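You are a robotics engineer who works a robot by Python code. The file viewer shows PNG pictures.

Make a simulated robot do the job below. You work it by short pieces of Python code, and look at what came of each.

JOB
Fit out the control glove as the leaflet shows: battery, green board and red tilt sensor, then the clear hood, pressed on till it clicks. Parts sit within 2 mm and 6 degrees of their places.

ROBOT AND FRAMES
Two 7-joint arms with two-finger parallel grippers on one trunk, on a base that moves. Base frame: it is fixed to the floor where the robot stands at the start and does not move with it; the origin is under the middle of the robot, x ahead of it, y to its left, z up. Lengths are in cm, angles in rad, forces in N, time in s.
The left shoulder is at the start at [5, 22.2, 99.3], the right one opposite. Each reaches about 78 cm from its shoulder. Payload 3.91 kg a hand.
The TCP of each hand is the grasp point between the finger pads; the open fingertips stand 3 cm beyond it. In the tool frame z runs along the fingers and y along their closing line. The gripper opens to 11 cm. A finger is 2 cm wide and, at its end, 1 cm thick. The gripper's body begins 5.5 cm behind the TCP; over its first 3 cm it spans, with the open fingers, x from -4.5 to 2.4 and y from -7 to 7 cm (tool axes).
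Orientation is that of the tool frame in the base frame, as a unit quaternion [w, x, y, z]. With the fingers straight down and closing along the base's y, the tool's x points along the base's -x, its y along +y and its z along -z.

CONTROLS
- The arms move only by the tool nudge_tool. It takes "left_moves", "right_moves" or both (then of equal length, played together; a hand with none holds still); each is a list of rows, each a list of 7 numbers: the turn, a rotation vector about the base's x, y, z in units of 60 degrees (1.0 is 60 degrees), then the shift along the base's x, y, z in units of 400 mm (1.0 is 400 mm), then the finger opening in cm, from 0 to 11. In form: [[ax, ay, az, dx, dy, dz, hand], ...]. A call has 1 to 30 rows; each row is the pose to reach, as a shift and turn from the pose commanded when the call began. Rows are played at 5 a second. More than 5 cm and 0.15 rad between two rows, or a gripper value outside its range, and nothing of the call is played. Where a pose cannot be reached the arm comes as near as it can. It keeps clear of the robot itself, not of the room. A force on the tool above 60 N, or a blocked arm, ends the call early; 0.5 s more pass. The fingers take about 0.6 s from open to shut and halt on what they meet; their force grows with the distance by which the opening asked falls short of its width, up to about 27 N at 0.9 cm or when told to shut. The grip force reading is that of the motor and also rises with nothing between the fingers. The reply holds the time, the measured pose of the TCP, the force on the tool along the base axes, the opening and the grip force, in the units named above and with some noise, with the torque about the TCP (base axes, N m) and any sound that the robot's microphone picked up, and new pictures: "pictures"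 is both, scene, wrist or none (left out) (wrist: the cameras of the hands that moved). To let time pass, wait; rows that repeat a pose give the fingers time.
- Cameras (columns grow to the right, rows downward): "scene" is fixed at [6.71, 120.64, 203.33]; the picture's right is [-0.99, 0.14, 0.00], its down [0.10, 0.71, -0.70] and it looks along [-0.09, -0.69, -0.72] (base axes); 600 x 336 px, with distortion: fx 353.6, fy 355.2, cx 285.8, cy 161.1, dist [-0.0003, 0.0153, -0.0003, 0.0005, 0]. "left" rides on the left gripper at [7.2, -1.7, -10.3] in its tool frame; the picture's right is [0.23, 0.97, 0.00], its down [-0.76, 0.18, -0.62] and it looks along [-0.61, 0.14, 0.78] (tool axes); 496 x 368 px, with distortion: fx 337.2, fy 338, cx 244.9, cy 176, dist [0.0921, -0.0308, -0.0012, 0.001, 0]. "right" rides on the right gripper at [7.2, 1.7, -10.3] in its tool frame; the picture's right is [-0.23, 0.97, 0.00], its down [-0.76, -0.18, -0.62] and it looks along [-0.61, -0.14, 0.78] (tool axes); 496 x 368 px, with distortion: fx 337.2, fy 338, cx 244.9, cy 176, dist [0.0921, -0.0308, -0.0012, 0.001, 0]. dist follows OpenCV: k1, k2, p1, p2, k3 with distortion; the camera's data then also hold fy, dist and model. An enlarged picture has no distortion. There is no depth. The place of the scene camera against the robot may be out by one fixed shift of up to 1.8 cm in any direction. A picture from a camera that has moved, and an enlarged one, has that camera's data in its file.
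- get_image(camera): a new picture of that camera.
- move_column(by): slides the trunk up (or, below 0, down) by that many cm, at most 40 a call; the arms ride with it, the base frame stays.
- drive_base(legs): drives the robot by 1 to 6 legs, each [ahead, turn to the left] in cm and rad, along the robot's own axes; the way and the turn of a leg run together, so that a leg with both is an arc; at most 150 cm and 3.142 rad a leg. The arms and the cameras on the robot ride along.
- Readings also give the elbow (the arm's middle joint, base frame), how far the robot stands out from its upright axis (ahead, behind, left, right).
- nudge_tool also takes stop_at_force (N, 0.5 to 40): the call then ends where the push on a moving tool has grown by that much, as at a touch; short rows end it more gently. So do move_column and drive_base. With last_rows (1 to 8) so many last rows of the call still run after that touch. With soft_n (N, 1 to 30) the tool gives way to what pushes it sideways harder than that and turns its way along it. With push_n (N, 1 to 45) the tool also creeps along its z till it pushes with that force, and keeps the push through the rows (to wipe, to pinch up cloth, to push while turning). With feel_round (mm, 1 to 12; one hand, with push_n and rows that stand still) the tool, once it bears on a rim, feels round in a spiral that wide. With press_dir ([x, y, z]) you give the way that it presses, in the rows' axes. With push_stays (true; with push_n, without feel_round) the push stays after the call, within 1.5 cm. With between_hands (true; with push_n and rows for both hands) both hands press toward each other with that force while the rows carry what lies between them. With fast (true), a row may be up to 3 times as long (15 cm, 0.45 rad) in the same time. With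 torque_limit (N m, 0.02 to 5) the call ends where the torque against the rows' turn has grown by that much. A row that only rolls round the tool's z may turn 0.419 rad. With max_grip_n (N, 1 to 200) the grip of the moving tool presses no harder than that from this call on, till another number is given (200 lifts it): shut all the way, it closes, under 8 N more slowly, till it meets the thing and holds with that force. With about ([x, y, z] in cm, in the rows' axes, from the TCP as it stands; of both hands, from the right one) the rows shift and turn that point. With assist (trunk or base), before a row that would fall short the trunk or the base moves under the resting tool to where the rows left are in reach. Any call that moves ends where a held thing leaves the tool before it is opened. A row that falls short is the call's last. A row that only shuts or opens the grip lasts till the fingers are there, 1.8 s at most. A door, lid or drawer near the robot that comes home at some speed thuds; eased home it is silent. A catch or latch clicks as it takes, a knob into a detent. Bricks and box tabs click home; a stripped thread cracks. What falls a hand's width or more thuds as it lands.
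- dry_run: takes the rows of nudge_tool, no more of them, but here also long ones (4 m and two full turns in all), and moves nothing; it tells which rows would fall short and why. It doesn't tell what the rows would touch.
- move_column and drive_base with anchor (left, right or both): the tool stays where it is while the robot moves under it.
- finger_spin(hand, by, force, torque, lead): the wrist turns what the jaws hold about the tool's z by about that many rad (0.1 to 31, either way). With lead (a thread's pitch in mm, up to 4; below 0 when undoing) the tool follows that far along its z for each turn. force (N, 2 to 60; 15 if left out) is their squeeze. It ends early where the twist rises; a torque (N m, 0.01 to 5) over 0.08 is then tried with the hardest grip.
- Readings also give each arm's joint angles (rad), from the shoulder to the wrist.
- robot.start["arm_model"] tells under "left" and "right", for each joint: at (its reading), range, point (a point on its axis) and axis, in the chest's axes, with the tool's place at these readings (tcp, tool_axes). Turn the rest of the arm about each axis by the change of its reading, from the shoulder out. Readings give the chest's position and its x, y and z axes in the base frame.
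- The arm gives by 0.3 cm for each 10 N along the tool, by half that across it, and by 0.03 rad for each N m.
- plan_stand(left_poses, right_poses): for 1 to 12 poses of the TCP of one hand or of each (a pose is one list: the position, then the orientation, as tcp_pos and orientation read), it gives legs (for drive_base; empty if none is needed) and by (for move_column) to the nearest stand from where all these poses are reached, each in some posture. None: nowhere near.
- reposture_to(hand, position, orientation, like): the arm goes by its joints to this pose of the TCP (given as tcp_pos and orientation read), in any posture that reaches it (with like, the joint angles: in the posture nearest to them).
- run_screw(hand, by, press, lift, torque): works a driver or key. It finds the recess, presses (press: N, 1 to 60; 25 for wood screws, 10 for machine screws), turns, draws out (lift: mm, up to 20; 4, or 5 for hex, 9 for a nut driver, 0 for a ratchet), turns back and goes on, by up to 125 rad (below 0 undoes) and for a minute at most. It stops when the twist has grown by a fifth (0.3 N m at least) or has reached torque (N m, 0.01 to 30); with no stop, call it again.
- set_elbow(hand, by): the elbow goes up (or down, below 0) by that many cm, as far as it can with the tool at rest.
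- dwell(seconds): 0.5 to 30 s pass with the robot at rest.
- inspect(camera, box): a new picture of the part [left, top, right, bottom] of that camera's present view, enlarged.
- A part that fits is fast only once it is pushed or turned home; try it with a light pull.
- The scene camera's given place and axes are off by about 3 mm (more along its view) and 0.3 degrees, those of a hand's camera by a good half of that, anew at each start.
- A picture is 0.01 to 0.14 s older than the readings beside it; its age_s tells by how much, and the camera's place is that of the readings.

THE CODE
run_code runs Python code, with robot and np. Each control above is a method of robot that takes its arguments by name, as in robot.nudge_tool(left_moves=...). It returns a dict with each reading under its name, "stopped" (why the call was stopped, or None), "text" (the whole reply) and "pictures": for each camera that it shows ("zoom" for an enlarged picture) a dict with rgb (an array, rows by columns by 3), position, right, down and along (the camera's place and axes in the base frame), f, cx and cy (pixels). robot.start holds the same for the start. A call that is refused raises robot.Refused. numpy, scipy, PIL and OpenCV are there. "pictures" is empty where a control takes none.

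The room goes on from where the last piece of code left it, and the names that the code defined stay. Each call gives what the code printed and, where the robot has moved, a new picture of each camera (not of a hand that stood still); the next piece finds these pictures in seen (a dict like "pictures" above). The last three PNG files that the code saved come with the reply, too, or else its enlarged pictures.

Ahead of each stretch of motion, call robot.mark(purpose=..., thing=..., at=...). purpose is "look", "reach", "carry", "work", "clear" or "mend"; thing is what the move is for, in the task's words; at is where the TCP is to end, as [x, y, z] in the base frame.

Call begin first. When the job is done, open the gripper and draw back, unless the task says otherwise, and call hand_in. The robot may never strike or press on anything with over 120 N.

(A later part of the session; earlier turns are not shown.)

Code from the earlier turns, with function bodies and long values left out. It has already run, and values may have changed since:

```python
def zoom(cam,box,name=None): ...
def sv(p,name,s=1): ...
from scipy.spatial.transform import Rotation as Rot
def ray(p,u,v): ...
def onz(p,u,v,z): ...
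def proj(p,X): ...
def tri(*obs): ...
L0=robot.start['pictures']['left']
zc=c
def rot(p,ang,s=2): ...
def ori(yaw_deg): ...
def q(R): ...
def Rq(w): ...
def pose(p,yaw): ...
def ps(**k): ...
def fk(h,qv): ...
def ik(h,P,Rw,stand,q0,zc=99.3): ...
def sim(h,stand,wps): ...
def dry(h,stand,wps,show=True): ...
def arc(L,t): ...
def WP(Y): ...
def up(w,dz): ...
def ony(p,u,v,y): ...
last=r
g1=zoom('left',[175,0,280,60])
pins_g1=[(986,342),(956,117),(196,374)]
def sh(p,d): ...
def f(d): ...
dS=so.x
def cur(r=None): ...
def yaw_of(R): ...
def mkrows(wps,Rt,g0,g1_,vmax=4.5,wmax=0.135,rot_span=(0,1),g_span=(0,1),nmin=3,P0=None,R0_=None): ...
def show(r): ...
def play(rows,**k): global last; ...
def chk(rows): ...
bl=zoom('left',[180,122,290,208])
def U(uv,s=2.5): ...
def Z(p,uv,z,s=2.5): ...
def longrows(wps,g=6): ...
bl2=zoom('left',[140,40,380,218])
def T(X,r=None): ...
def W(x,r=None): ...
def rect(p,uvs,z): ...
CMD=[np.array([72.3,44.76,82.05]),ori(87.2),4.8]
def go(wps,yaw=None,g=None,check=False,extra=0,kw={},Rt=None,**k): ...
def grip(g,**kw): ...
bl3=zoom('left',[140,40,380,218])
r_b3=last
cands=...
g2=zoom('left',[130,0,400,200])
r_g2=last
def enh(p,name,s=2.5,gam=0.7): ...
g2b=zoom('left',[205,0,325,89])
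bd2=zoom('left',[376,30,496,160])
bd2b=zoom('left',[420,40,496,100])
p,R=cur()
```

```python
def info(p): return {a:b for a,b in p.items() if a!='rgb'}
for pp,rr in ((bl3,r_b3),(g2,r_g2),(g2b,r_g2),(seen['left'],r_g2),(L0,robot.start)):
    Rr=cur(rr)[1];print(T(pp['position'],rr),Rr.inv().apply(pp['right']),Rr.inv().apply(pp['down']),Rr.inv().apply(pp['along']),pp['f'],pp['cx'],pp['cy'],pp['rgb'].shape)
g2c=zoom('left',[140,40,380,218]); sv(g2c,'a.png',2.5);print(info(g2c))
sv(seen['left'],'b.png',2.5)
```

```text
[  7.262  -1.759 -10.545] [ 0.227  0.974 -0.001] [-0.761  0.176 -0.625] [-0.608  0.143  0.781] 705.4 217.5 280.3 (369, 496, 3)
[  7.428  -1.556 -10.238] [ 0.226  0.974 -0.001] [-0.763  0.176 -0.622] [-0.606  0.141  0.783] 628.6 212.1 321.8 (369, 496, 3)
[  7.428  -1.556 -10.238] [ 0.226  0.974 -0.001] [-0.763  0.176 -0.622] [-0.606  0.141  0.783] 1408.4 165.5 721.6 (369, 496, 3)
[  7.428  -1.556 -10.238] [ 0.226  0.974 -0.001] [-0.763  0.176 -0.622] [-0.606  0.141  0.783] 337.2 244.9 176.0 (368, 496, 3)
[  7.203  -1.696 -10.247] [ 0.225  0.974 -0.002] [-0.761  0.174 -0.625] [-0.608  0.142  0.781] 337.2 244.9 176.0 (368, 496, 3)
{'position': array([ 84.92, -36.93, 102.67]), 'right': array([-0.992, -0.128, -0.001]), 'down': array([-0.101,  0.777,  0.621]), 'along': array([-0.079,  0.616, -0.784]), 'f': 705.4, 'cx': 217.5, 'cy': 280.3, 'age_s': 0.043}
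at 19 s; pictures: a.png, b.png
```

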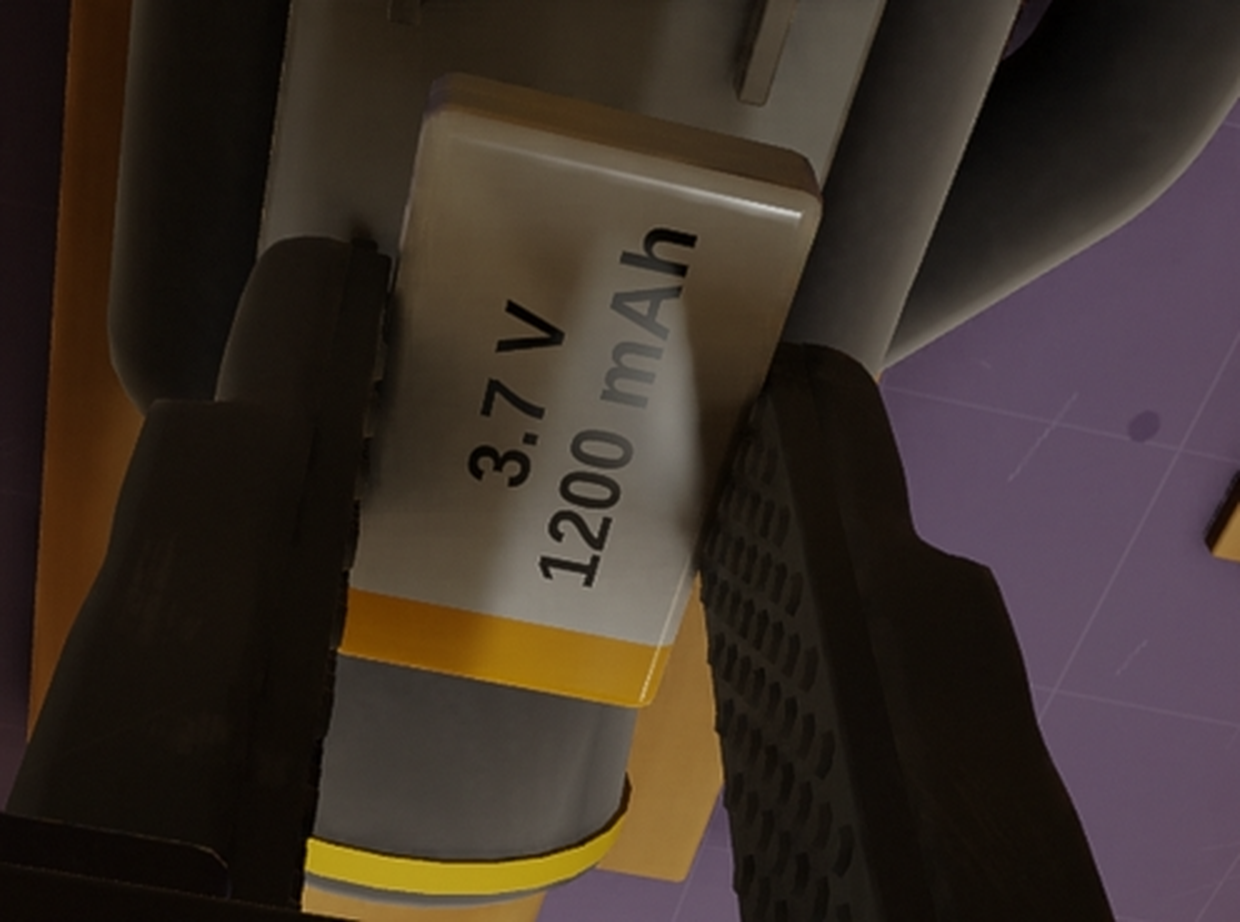

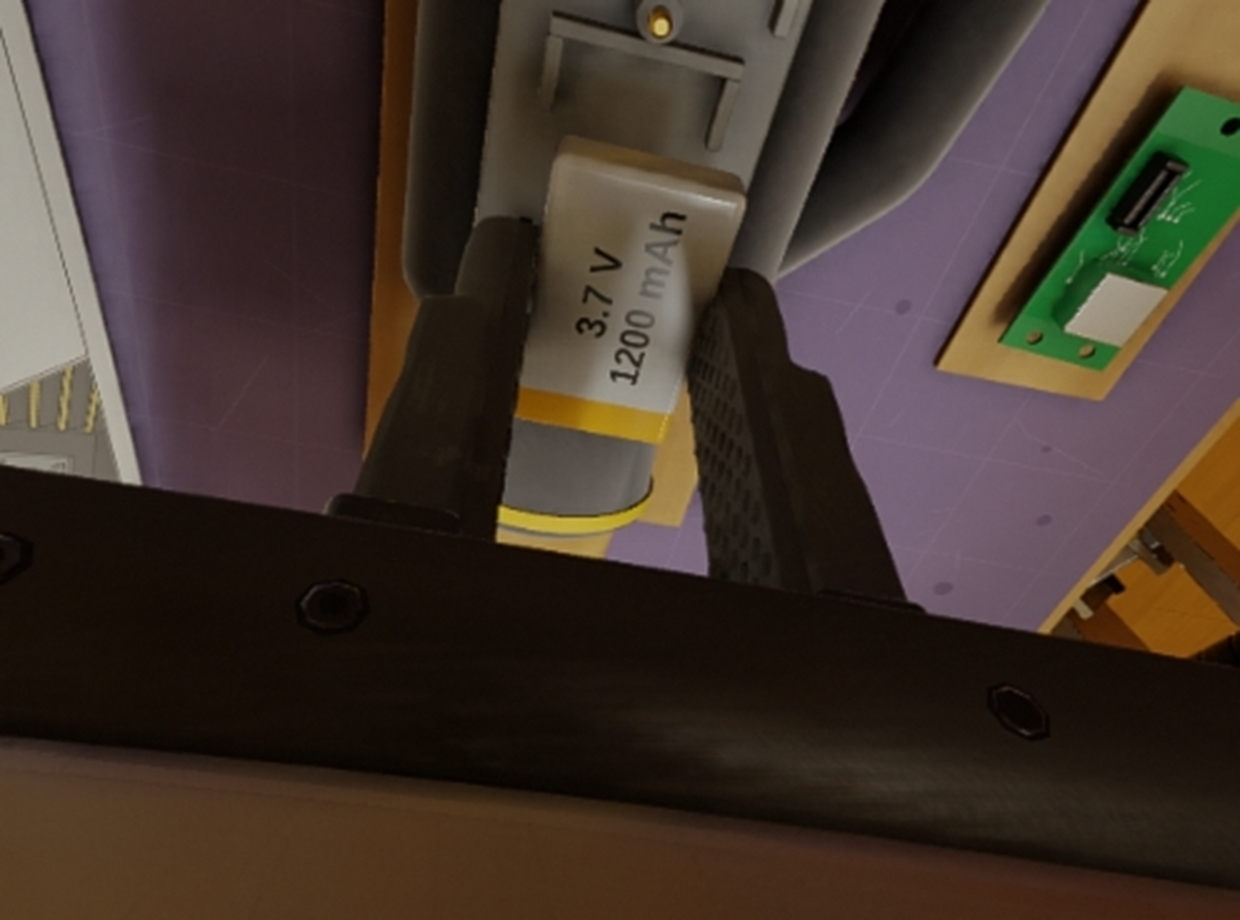

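```python
CT=np.array([7.2,-1.7,-10.3]);MC=Rot.from_matrix(np.array([[0.226,0.974,0],[-0.762,0.177,-0.623],[-0.607,0.141,0.782]]).T)
def tcp_cam(p):
    Rc=Rot.from_matrix(np.array([p['right'],p['down'],p['along']]).T);Rt=Rc*MC.inv();return np.array(p['position'])-Rt.apply(CT),Rt
def TC(p,X): o,R=tcp_cam(p);return R.inv().apply(np.array(X)-o)
def ZT(p,uv,zt,s=2.5):
    o,d=ray(p,*U(uv,s));R=tcp_cam(p)[1];d=R.inv().apply(d);return CT+d*(zt-CT[2])/d[2]
for pp in (g1,bl,bl2,bl3,g2): o,R=tcp_cam(pp);print(o,yaw_of(R))
print('tips',[ZT(bl2,uv,3) for uv in [(271,229),(868,364),(800,545)]])
for zt in (2.3,2.45,2.6):
    P=np.array([ZT(g2c,uv,zt) for uv in [(429,108),(826,199),(647,712),(330,652)]]);print(zt,P.mean(0),np.linalg.norm(P[2]+P[3]-P[0]-P[1])/2,np.linalg.norm(P[0]+P[3]-P[1]-P[2])/2)
print('bottom near edge',ZT(g2b,(245,549),3.2),ZT(g2b,(912,706),3.2))
for z in (84.5,84.75,85):
    A=np.array([Z(g2b,uv,z) for uv in [(216,158),(879,321),(162,457),(803,606)]]);B=np.array([Z(g1,uv,z) for uv in [(353,496),(262,96+29),(499,473),(414,93),(900,398),(757,423)]])
    print(z,'\n',A,np.linalg.norm(A[0]-A[1]),np.degrees(np.arctan2(*(A[0]-A[1])[1::-1])),'\n',B,np.linalg.norm(B[0]-B[1]),np.linalg.norm(B[0]-B[4]),np.linalg.norm(B[2]-B[5]),np.degrees(np.arctan2(*(B[4]-B[0])[1::-1])))
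Pn=np.array([Z(g1,uv,86.2) for uv in pins_g1]);e=(Pn[0]+Pn[1])/2-Pn[2];print(Pn,np.linalg.norm(e),np.degrees(np.arctan2(e[1],e[0])),np.linalg.norm(Pn[0]-Pn[1]))
e=Z(g1,(1126,479),84.4)-Z(g1,(190,646),84.4);print(np.linalg.norm(e),np.degrees(np.arctan2(e[1],e[0])))
```

```text
[ 82.833 -27.159 113.741] [-28.26   -0.092   0.012]
[71.871 38.905 86.009] [80.261  0.007 -0.162]
[72.31  44.607 81.966] [87.256 -0.13  -0.09 ]
[72.344 45.165 81.371] [87.611 -0.071 -0.056]
[ 83.952 -29.625  92.349] [84.307 -0.051 -0.158]
tips [array([ 1.064, -2.507,  3.   ]), array([1.008, 2.516, 3.   ]), array([-0.845,  2.53 ,  3.   ])]
2.3 [0.042 0.036 2.3  ] 5.029920908646437 2.9728445425550443
2.45 [-0.044  0.056  2.45 ] 5.089800919463658 3.0082355490140325
2.6 [-0.129  0.077  2.6  ] 5.149680930280879 3.043626555473021
bottom near edge [ 2.547 -1.284  3.2  ] [2.537 1.387 3.2  ]
84.5 
 [[ 85.323 -32.541  84.5  ]
 [ 82.008 -32.216  84.5  ]
 [ 85.462 -31.106  84.5  ]
 [ 82.103 -30.779  84.5  ]] 3.3312510915155884 -5.607132399605072 
 [[ 85.517 -32.509  84.5  ]
 [ 82.292 -32.234  84.5  ]
 [ 85.68  -31.117  84.5  ]
 [ 82.402 -30.841  84.5  ]
 [ 86.021 -27.317  84.5  ]
 [ 85.885 -28.659  84.5  ]] 3.235958198991735 5.216184865079463 2.4673607844576586 84.45505158202656
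84.75 
 [[ 85.318 -32.602  84.75 ]
 [ 82.048 -32.281  84.75 ]
 [ 85.455 -31.186  84.75 ]
 [ 82.141 -30.863  84.75 ]] 3.2854165965855535 -5.607132399605122 
 [[ 85.454 -32.463  84.75 ]
 [ 82.251 -32.19   84.75 ]
 [ 85.616 -31.08   84.75 ]
 [ 82.36  -30.805  84.75 ]
 [ 85.955 -27.304  84.75 ]
 [ 85.82  -28.637  84.75 ]] 3.2154929940904315 5.183196091584149 2.451756428370777 84.4550515820265
85 
 [[ 85.312 -32.662  85.   ]
 [ 82.088 -32.346  85.   ]
 [ 85.447 -31.266  85.   ]
 [ 82.18  -30.948  85.   ]] 3.2395821016555035 -5.607132399605075 
 [[ 85.392 -32.417  85.   ]
 [ 82.209 -32.146  85.   ]
 [ 85.553 -31.043  85.   ]
 [ 82.317 -30.77   85.   ]
 [ 85.89  -27.291  85.   ]
 [ 85.756 -28.615  85.   ]] 3.1950277891891563 5.150207318088836 2.4361520722838947 84.4550515820266
[[ 85.322 -26.38   86.2  ]
 [ 83.501 -26.197  86.2  ]
 [ 83.747 -33.193  86.2  ]] 6.936436231683835 84.50095017715684 1.8293989153636177
9.101088991321399 84.58601117563569
at 19 s; pictures: none, as the robot has not moved
```

```python
CMD[0]=CMD[0]+np.array([-0.16,-0.08,-0.16])  # keep the command in the camera-derived frame
go([[83.99,-29.88,89.0]],84.45,vmax=2)
g3=zoom('left',[205,10,325,99]); enh(g3,'a.png'); print(tcp_cam(g3)[0],yaw_of(tcp_cam(g3)[1]))
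```

```text
t 20.2 pos [ 84.08 -29.79  89.16] ypr [84.81  0.   -0.  ] F [-0.2, 0.4, -1.5] T [0.01, 0.01, 0.0] w 2.92 gf 18.4 stop None
  q [1.532, 0.311, -1.497, 1.55, -1.607, 1.63, 0.07] chest [42.89, -10.93, 107.32] ["left joints allow a turn about the tool's z of: [2.967, -2.967]"]
[ 84.039 -29.922  88.971] [84.873  0.009  0.081]
at 20 s; pictures: scene, left, a.png
```

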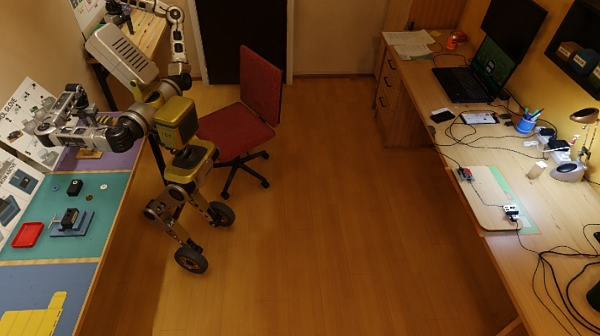

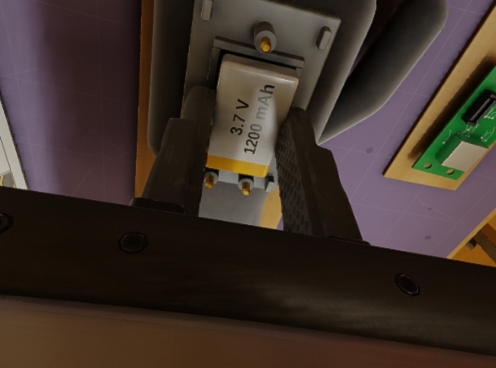

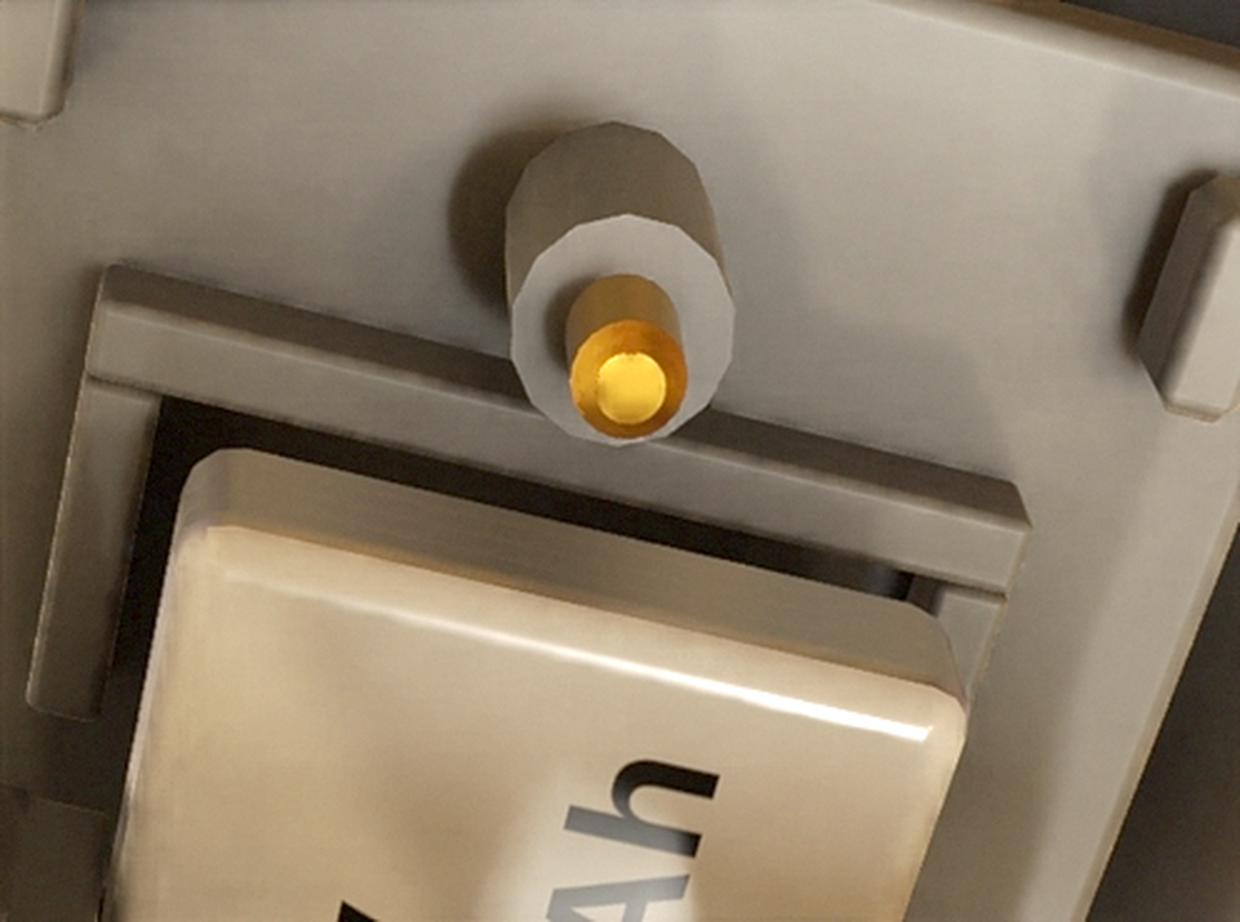

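```python
g3b=zoom('left',[196,145,280,207]); enh(g3b,'a.png')
g3c=zoom('left',[185,0,350,122]); enh(g3c,'b.png')
print('pin',tri((g2b,*U((612,119))),(g3,*U((631,388)))))
for A,B in [((216,158),(162,396)),((879,321),(937,584)),((154,143),(86,377)),((939,335),(1006,599))]: print(tri((g2b,*U(A)),(g3,*U(B))))
bd3=zoom('left',[390,70,496,195]); enh(bd3,'c.png')
```

```text
pin (array([ 83.804, -33.653,  87.771]), [0.079, 0.079])
(array([ 85.329, -33.167,  87.085]), [0.063, 0.063])
(array([ 82.383, -32.659,  86.338]), [0.087, 0.087])
(array([ 85.588, -33.204,  87.122]), [0.065, 0.065])
(array([ 82.089, -32.604,  86.234]), [0.09, 0.09])
at 20 s; pictures: a.png, b.png, c.png
```

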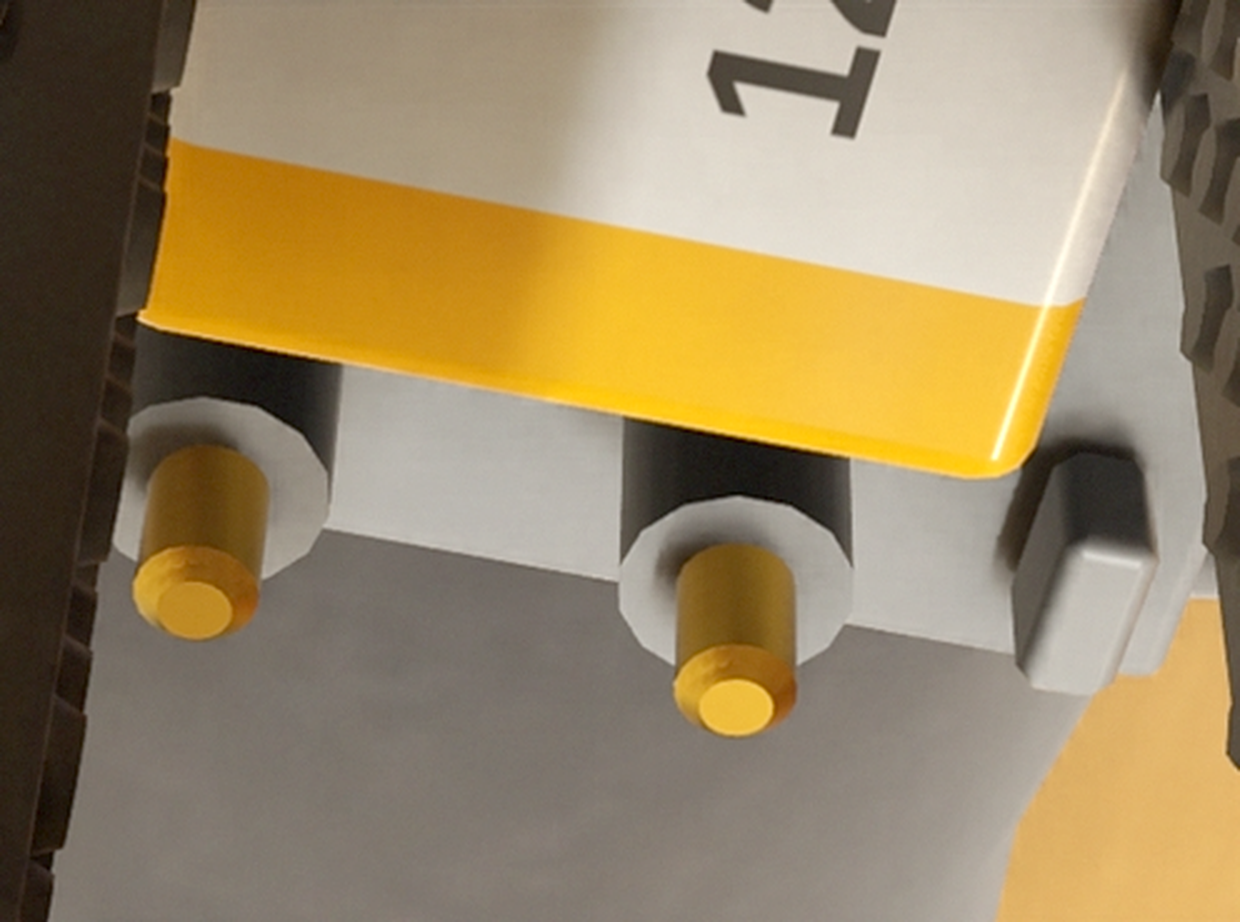

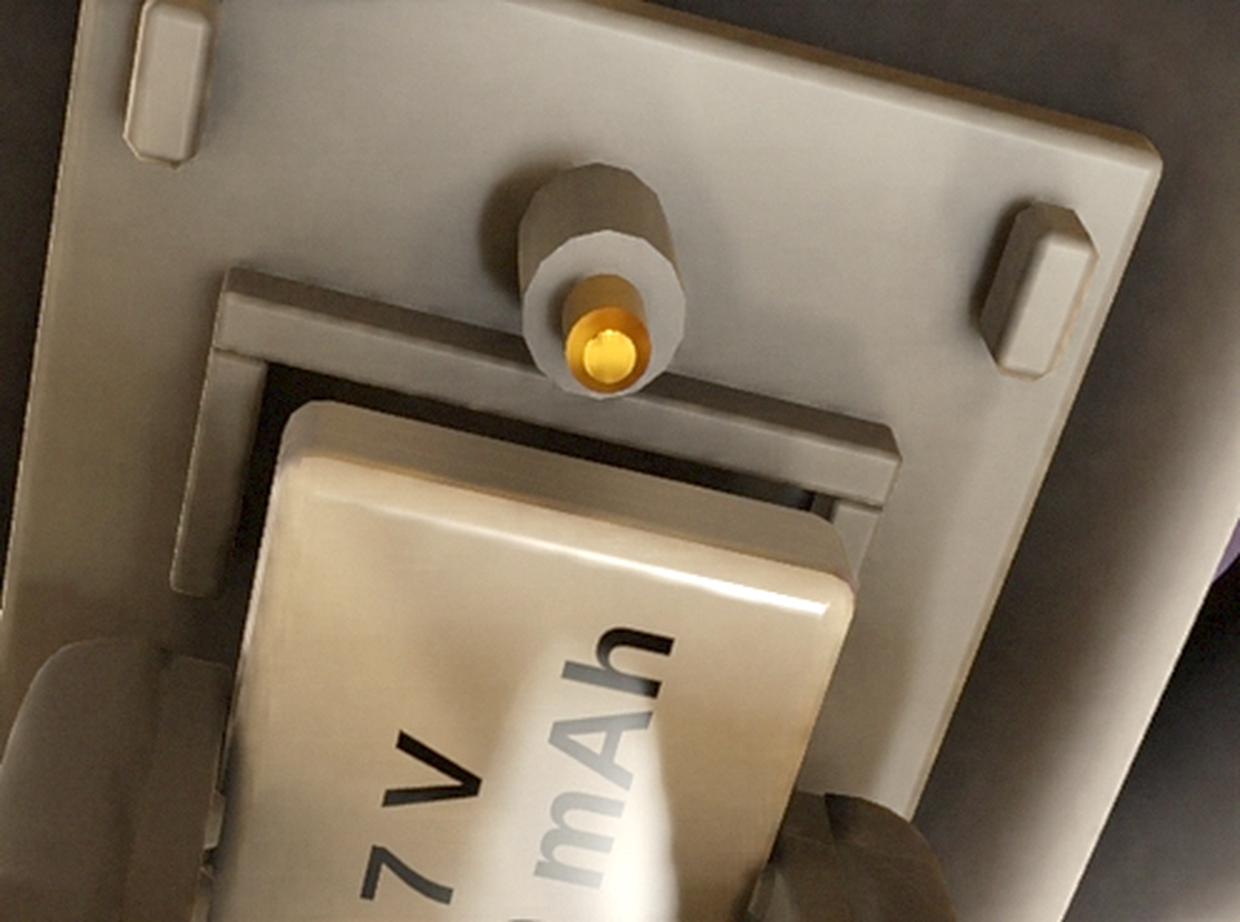

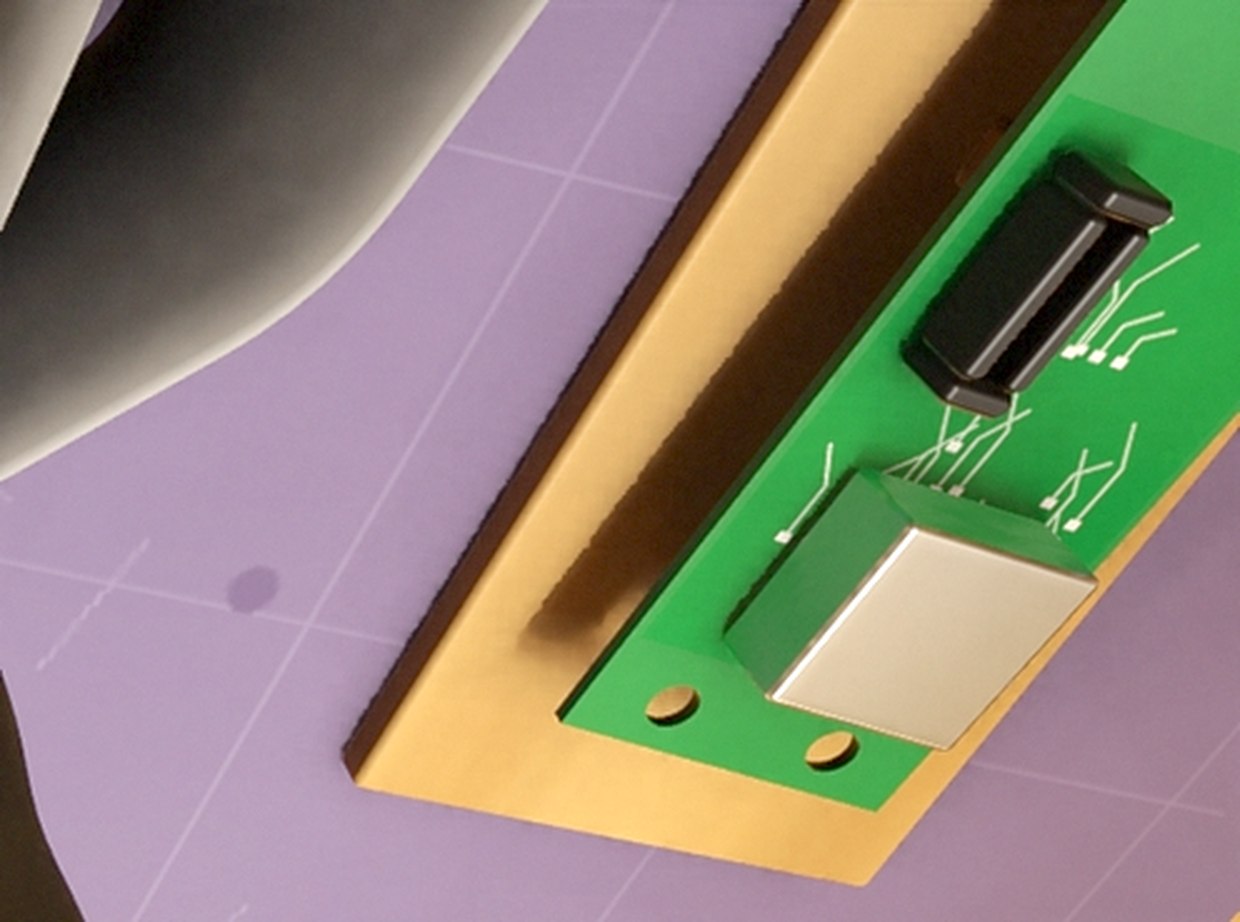

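```python
for zt in (1.8,2.0,2.2,2.4):
    Pn=np.array([ZT(g3b,(195,610),zt),ZT(g3b,(736,708),zt),ZT(g3,(631,388),zt)]);e=Pn[2]-(Pn[0]+Pn[1])/2;c=(Pn[2]+(Pn[0]+Pn[1])/2)/2
    print('pins',zt,c,np.linalg.norm(e),np.linalg.norm(Pn[0]-Pn[1]),np.degrees(np.arctan2(e[1],e[0])),Pn[1],Pn[2])
for zt in (2.6,2.8,3.0): print('standoff top',zt,ZT(g3b,(736,588),zt),ZT(g3,(622,331),zt),ZT(g3,(734,331),zt)-ZT(g3,(510,331),zt))
for zt in (3.9,4.1,4.3): print('standoff base',zt,ZT(g3,(609,226),zt), 'corner',ZT(g3c,(1166,153),zt),ZT(g3b,(1160,678),zt),'left',ZT(g3c,(78,0),zt),ZT(g3c,(3,600),zt))
for zt in (3.5,3.7,3.9,4.1):
    A=np.array([ZT(g3,uv,zt) for uv in [(162,396),(937,584),(86,377),(1006,599),(100,722)]]);print('bay',zt,A[:4].mean(0),np.linalg.norm(A[0]-A[1]),np.linalg.norm(A[2]-A[3]),A[4],np.degrees(np.arctan2(*(A[3]-A[2])[:2])))
for zt in (3.0,3.15,3.3): print('bat bottom',ZT(g3,(250,448),zt),ZT(g3,(905,603),zt),ZT(g3,(180,500),zt))
for zt in (2.2,2.35,2.5): print('bat top far',ZT(g3b,(600,410),zt),'side',ZT(g3b,(1084,300),zt),ZT(g3,(962,750),zt),ZT(g3,(130,780),zt))
print('finger',ZT(g3c,(230,665),3))
```

```text
pins 1.8 [ 0.182 -0.112  1.8  ] 6.693408901148126 1.7704828999064346 0.3097750240514838 [-3.173  0.755  1.8  ] [ 3.528 -0.094  1.8  ]
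pins 2.0 [ 0.066 -0.086  2.   ] 6.804043759018342 1.7997470800701771 0.3097750240514823 [-3.344  0.796  2.   ] [ 3.468 -0.068  2.   ]
pins 2.2 [-0.05 -0.06  2.2 ] 6.9146786168885574 1.8290112602339197 0.30977502405148033 [-3.515  0.836  2.2  ] [ 3.407 -0.041  2.2  ]
pins 2.4 [-0.166 -0.033  2.4  ] 7.025313474758776 1.8582754403976627 0.3097750240514806 [-3.687  0.877  2.4  ] [ 3.346 -0.014  2.4  ]
standoff top 2.6 [-3.333  0.794  2.6  ] [ 3.472 -0.072  2.6  ] [0.181 0.781 0.   ]
standoff top 2.8 [-3.496  0.833  2.8  ] [ 3.414 -0.047  2.8  ] [ 0.184  0.793 -0.   ]
standoff top 3.0 [-3.66   0.872  3.   ] [ 3.357 -0.022  3.   ] [0.187 0.806 0.   ]
standoff base 3.9 [ 3.468 -0.061  3.9  ] corner [4.558 2.732 3.9  ] [-4.464  2.705  3.9  ] left [ 3.995 -2.894  3.9  ] [ 0.752 -2.884  3.9  ]
standoff base 4.1 [ 3.415 -0.038  4.1  ] corner [4.521 2.795 4.1  ] [-4.628  2.768  4.1  ] left [ 3.95 -2.91  4.1 ] [ 0.661 -2.901  4.1  ]
standoff base 4.3 [ 3.363 -0.015  4.3  ] corner [4.484 2.857 4.3  ] [-4.793  2.83   4.3  ] left [ 3.905 -2.927  4.3  ] [ 0.57  -2.917  4.3  ]
bay 3.5 [ 2.56  -0.053  3.5  ] 3.1597524123783103 3.7482060072151766 [ 1.214 -1.637  3.5  ] -0.4546566058787142
bay 3.7 [ 2.493 -0.029  3.7  ] 3.2055459256011845 3.8025278334067 [ 1.128 -1.636  3.7  ] -0.4546566058786952
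bay 3.9 [ 2.425 -0.005  3.9  ] 3.2513394388240586 3.8568496595982253 [ 1.041 -1.635  3.9  ] -0.45465660587870305
bay 4.1 [2.358 0.019 4.1  ] 3.2971329520469324 3.911171485789749 [ 0.954 -1.635  4.1  ] -0.4546566058786978
bat bottom [ 2.624 -1.275  3.   ] [2.612 1.315 3.   ] [ 2.371 -1.495  3.   ]
bat bottom [ 2.573 -1.27   3.15 ] [2.56  1.349 3.15 ] [ 2.317 -1.493  3.15 ]
bat bottom [ 2.521 -1.265  3.3  ] [2.509 1.383 3.3  ] [ 2.262 -1.49   3.3  ]
bat top far [-2.385  0.127  2.2  ] side [-1.616  1.509  2.2  ] [2.399 1.517 2.2  ] [ 1.579 -1.494  2.2  ]
bat top far [-2.5    0.149  2.35 ] side [-1.722  1.548  2.35 ] [2.342 1.555 2.35 ] [ 1.511 -1.492  2.35 ]
bat top far [-2.615  0.171  2.5  ] side [-1.828  1.586  2.5  ] [2.284 1.594 2.5  ] [ 1.444 -1.489  2.5  ]
finger [ 1.069 -1.541  3.   ]
at 20 s; pictures: none, as the robot has not moved
```

```python
def dT(v): return CMD[1].apply(np.array(v,float))
def cy(): return yaw_of(CMD[1])[0]
c0=CMD[0].copy()
go([c0+dT([-0.03,-0.085,0.15]),c0+dT([-0.03,-0.085,0.5]),c0+dT([-0.03,-0.085,0.95])],cy()-0.3,vmax=0.22,rot_span=(0,0.3),kw=dict(stop_at_force=3))
g4=zoom('left',[185,10,350,132]); enh(g4,'a.png'); print(tcp_cam(g4)[0],yaw_of(tcp_cam(g4)[1]))
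g4b=zoom('left',[196,150,280,212]); enh(g4b,'b.png')
```

```text
t 21.8 pos [ 84.17 -29.77  88.69] ypr [84.162  0.    -0.   ] F [0.1, -0.6, 0.0] T [0.01, 0.03, 0.0] w 2.92 gf 17.8 stop stopped in row 5 (left hand): the force on the tool changed by as much as was asked; the commanded pose now lies on the row's line, as far along as the tool got
  q [1.529, 0.311, -1.501, 1.543, -1.613, 1.625, 0.052] chest [42.89, -10.92, 107.32] ["left joints allow a turn about the tool's z of: [2.967, -2.967]", "stopped in row 5 (left hand): the force on the tool changed by as much as was asked; the commanded pose now lies on the row's line, as far along as the tool got"]
[ 84.151 -29.95   88.801] [84.324 -0.005 -0.069]
at 22 s; pictures: scene, left, a.png, b.png
```

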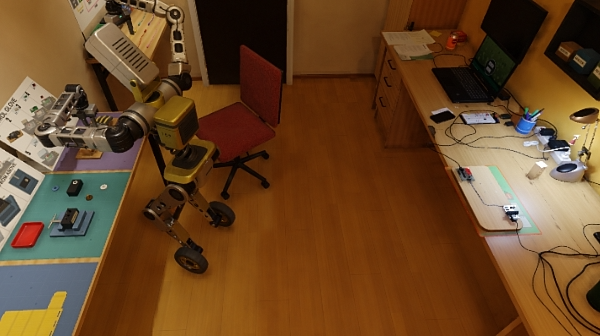

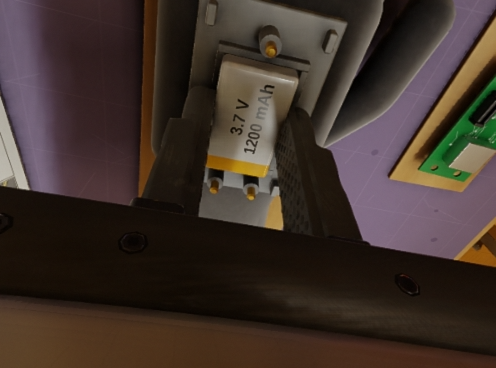

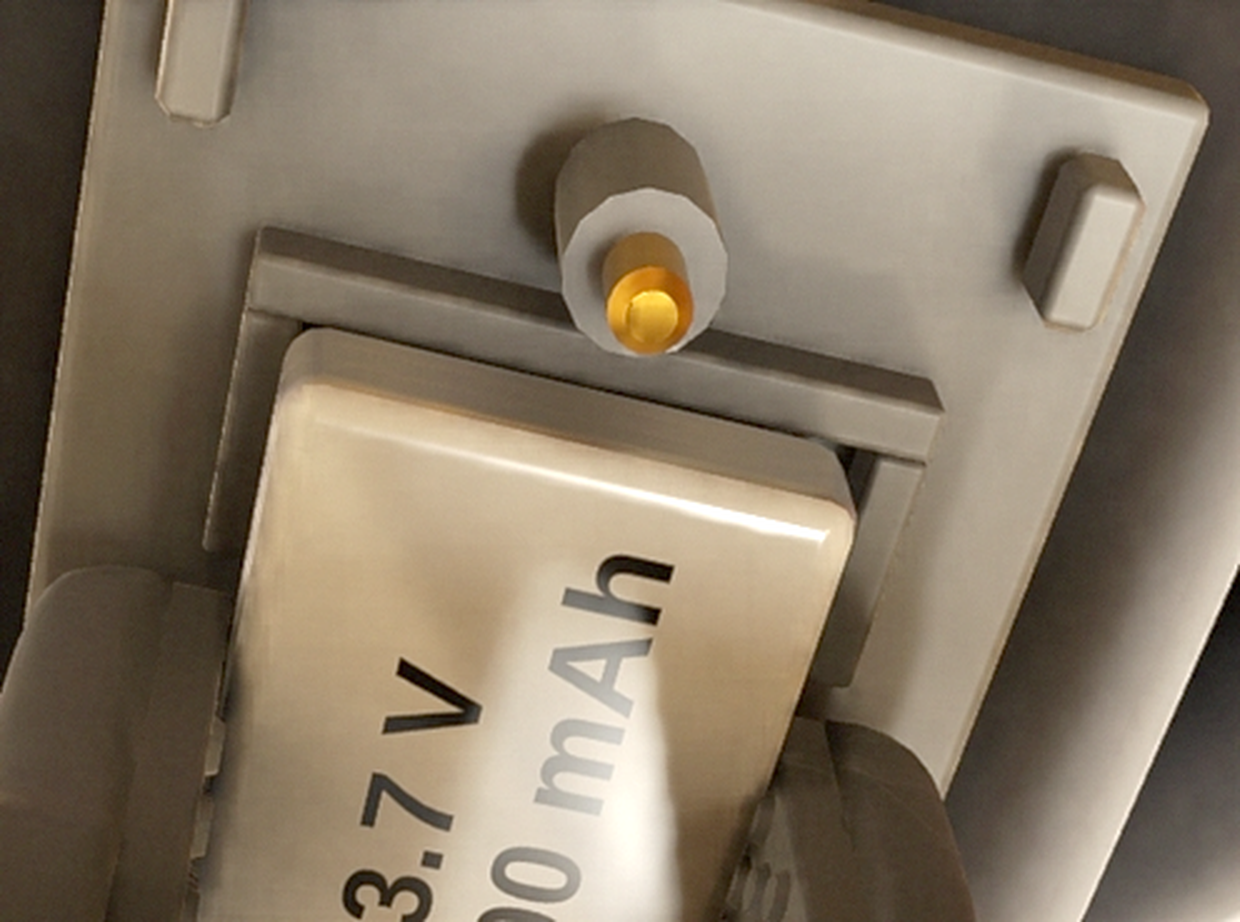

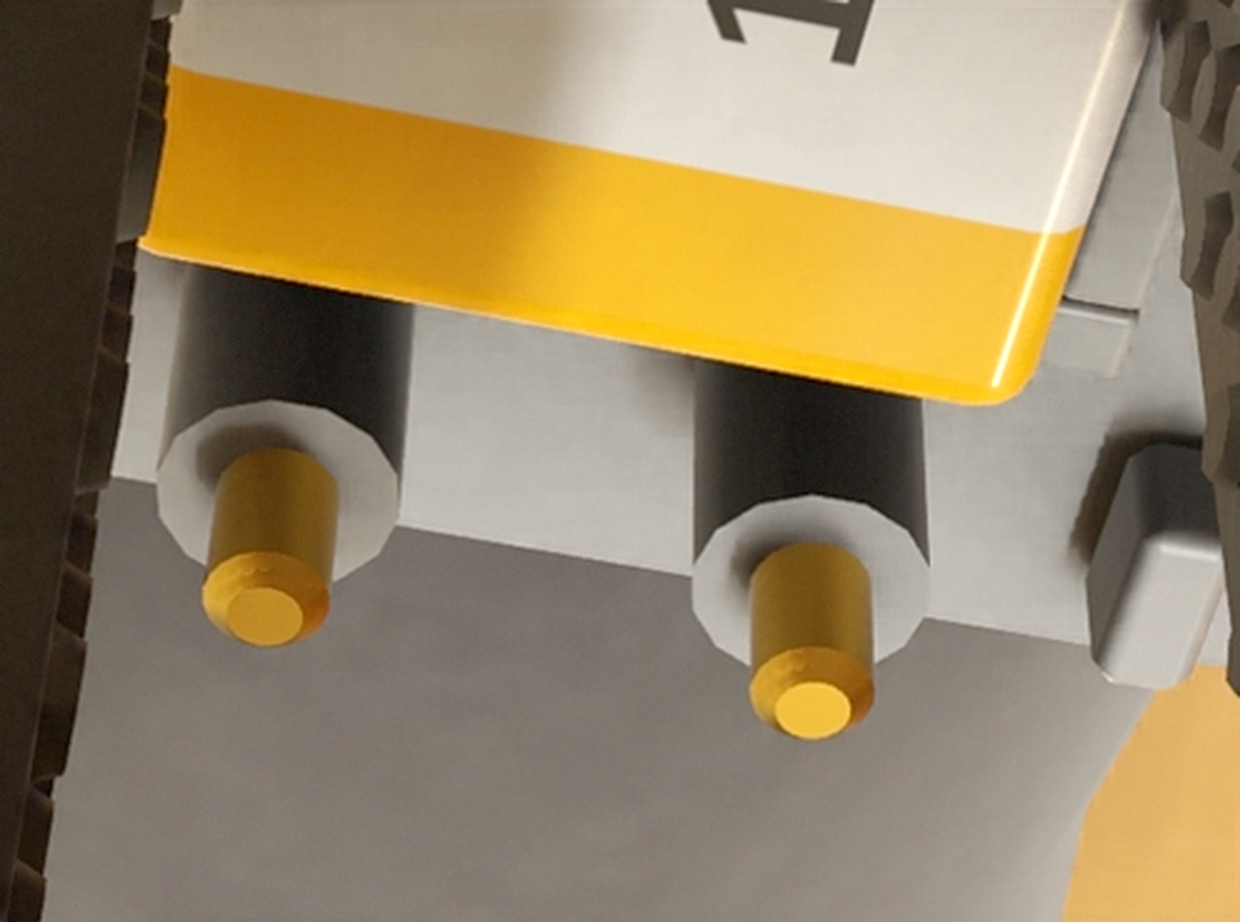

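```python
def pinfit(obs,L=6.8):
    Pn=np.array([ZT(p,uv,2.0) for p,uv in obs]);k=L/np.linalg.norm(Pn[2]-(Pn[0]+Pn[1])/2);Pn=CT+(Pn-CT)*k
    e=Pn[2]-(Pn[0]+Pn[1])/2;c=(Pn[2]+(Pn[0]+Pn[1])/2)/2;a=np.degrees(np.arctan2(e[1],e[0]))
    print('centre',c,'ang',round(a,2),'w',round(np.linalg.norm(Pn[0]-Pn[1]),3));return c,a
c,a=pinfit([(g4b,(265,616)),(g4b,(813,710)),(g4,(651,318))])
zw=c[2]+1.5
print('near junction',ZT(g4,(304,322),zw),ZT(g4,(876,454),zw),'far junction',ZT(g4b,(1100,305),zw),'far outer',ZT(g4b,(1120,375),zw),'near outer',ZT(g4,(943,408),zw))
```

```text
centre [0.054 0.135 1.694] ang -0.28 w 1.801
near junction [ 2.554 -1.423  3.194] [2.556 1.734 3.194] far junction [-2.629  1.908  3.194] far outer [-2.907  2.058  3.194] near outer [2.878 2.001 3.194]
at 22 s; pictures: none, as the robot has not moved
```

```python
CMD[0]=tcp_cam(g4)[0]
def small(v,dyaw=0,n=1,kw={},g=None,extra=0):
    d=dT(v);g=CMD[2] if g is None else g
    rows=[[0,0,float(dyaw/60*(i+1)/n)]+[float(x) for x in d*(i+1)/n/40]+[g] for i in range(n)]
    rows+=[rows[-1]]*extra
    r=play(rows,**kw);CMD[1]=Rot.from_euler('z',dyaw,degrees=True)*CMD[1];CMD[2]=g
    CMD[0]=CMD[0]+d if (r['stopped'] is None and 'push_n' not in kw) else tcp_cam(robot.get_image(camera='left')['pictures']['left'])[0]
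    return r
small([-0.05,0.115,-0.02],0.1)
g5=zoom('left',[185,10,350,132]); enh(g5,'a.png'); print(tcp_cam(g5)[0],yaw_of(tcp_cam(g5)[1]))
g5b=zoom('left',[196,150,280,212]); enh(g5b,'b.png')
```

```text
t 22.2 pos [ 84.12 -29.81  88.7 ] ypr [84.324  0.    -0.   ] F [-0.4, -0.4, 0.1] T [0.01, 0.0, 0.01] w 2.92 gf 18.4 stop None
  q [1.529, 0.311, -1.501, 1.546, -1.614, 1.625, 0.056] chest [42.89, -10.92, 107.32] ["left joints allow a turn about the tool's z of: [2.967, -2.967]"]
[ 84.086 -29.978  88.67 ] [84.361 -0.001 -0.003]
at 22 s; pictures: scene, a.png, b.png
```

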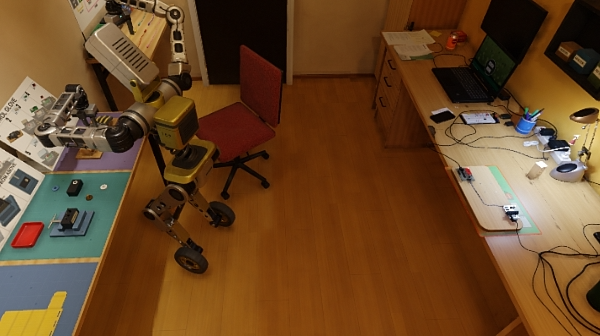

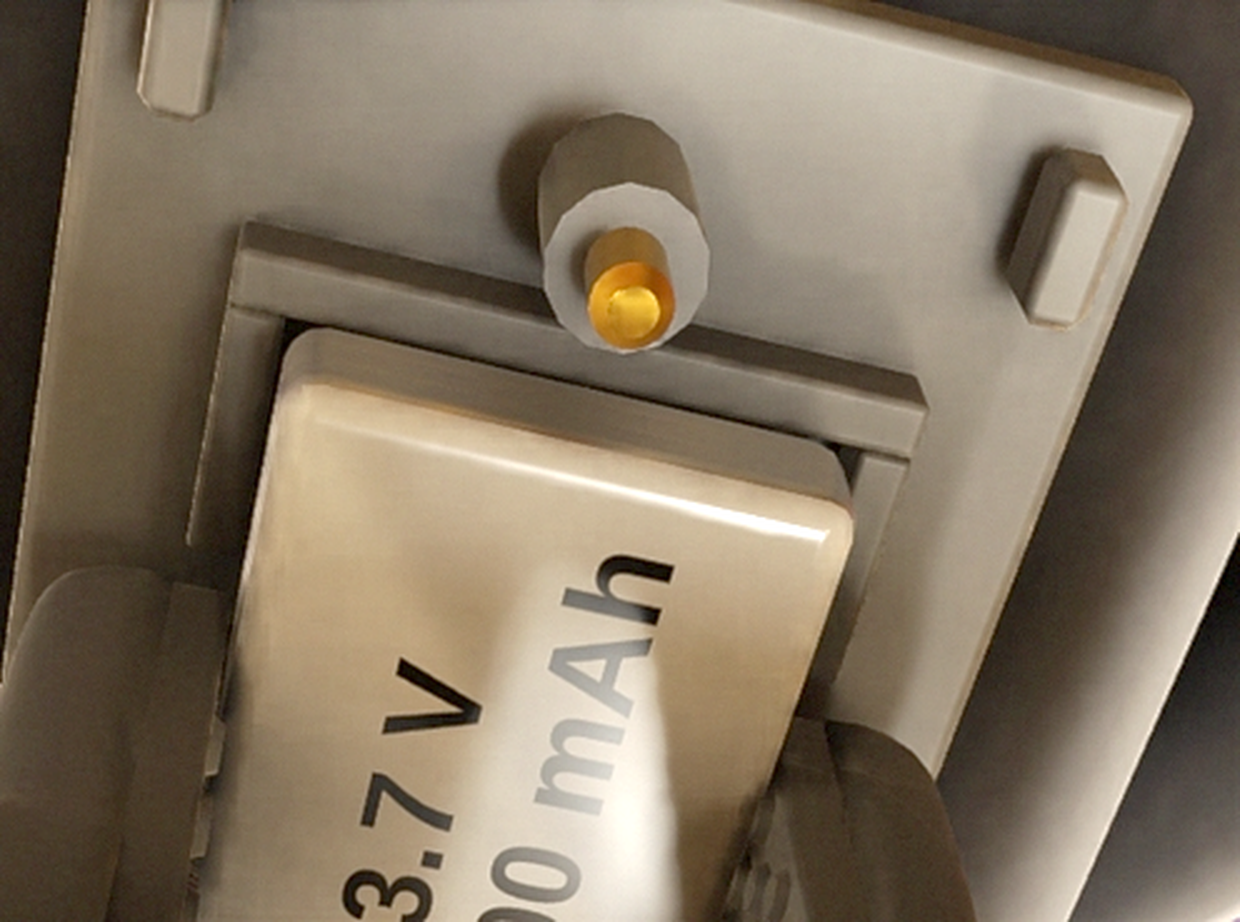

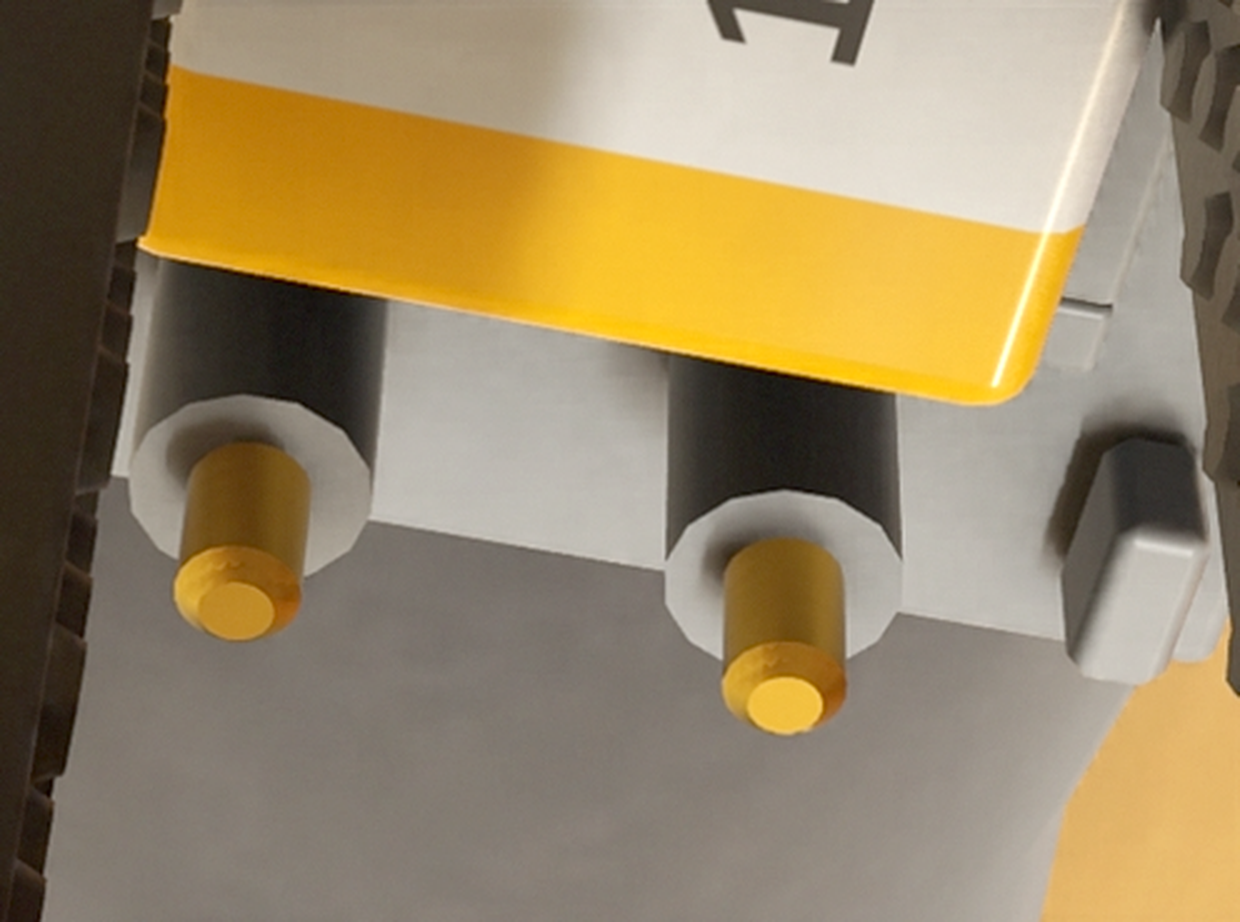

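```python
c,a=pinfit([(g5b,(236,611)),(g5b,(785,705)),(g5,(632,314))])
c0=CMD[0].copy()
rows=[[0,0,0]+[float(x) for x in dT([-0.075,0.03,z])/40]+[0] for z in (0,0.15,0.3,0.45,0.6,0.75)]
play(rows,stop_at_force=3)
g6=zoom('left',[185,10,350,132]); enh(g6,'a.png'); print(tcp_cam(g6)[0],yaw_of(tcp_cam(g6)[1]))
g6b=zoom('left',[196,155,280,217]); enh(g6b,'b.png')
```

```text
centre [0.051 0.043 1.698] ang -0.26 w 1.802
t 24.1 pos [ 84.13 -29.76  88.29] ypr [84.162  0.    -0.   ] F [0.2, 0.6, 0.1] T [0.01, 0.0, 0.01] w 2.92 gf 18.1 stop stopped in row 6 (left hand): the force on the tool changed by as much as was asked; the commanded pose now lies on the row's line, as far along as the tool got
  q [1.52, 0.314, -1.506, 1.553, -1.621, 1.618, 0.059] chest [42.89, -10.92, 107.32] ["left joints allow a turn about the tool's z of: [2.967, -2.967]", "stopped in row 6 (left hand): the force on the tool changed by as much as was asked; the commanded pose now lies on the row's line, as far along as the tool got"]
[ 84.012 -29.812  88.165] [84.276 -0.085 -0.031]
at 24 s; pictures: scene, left, a.png, b.png
```

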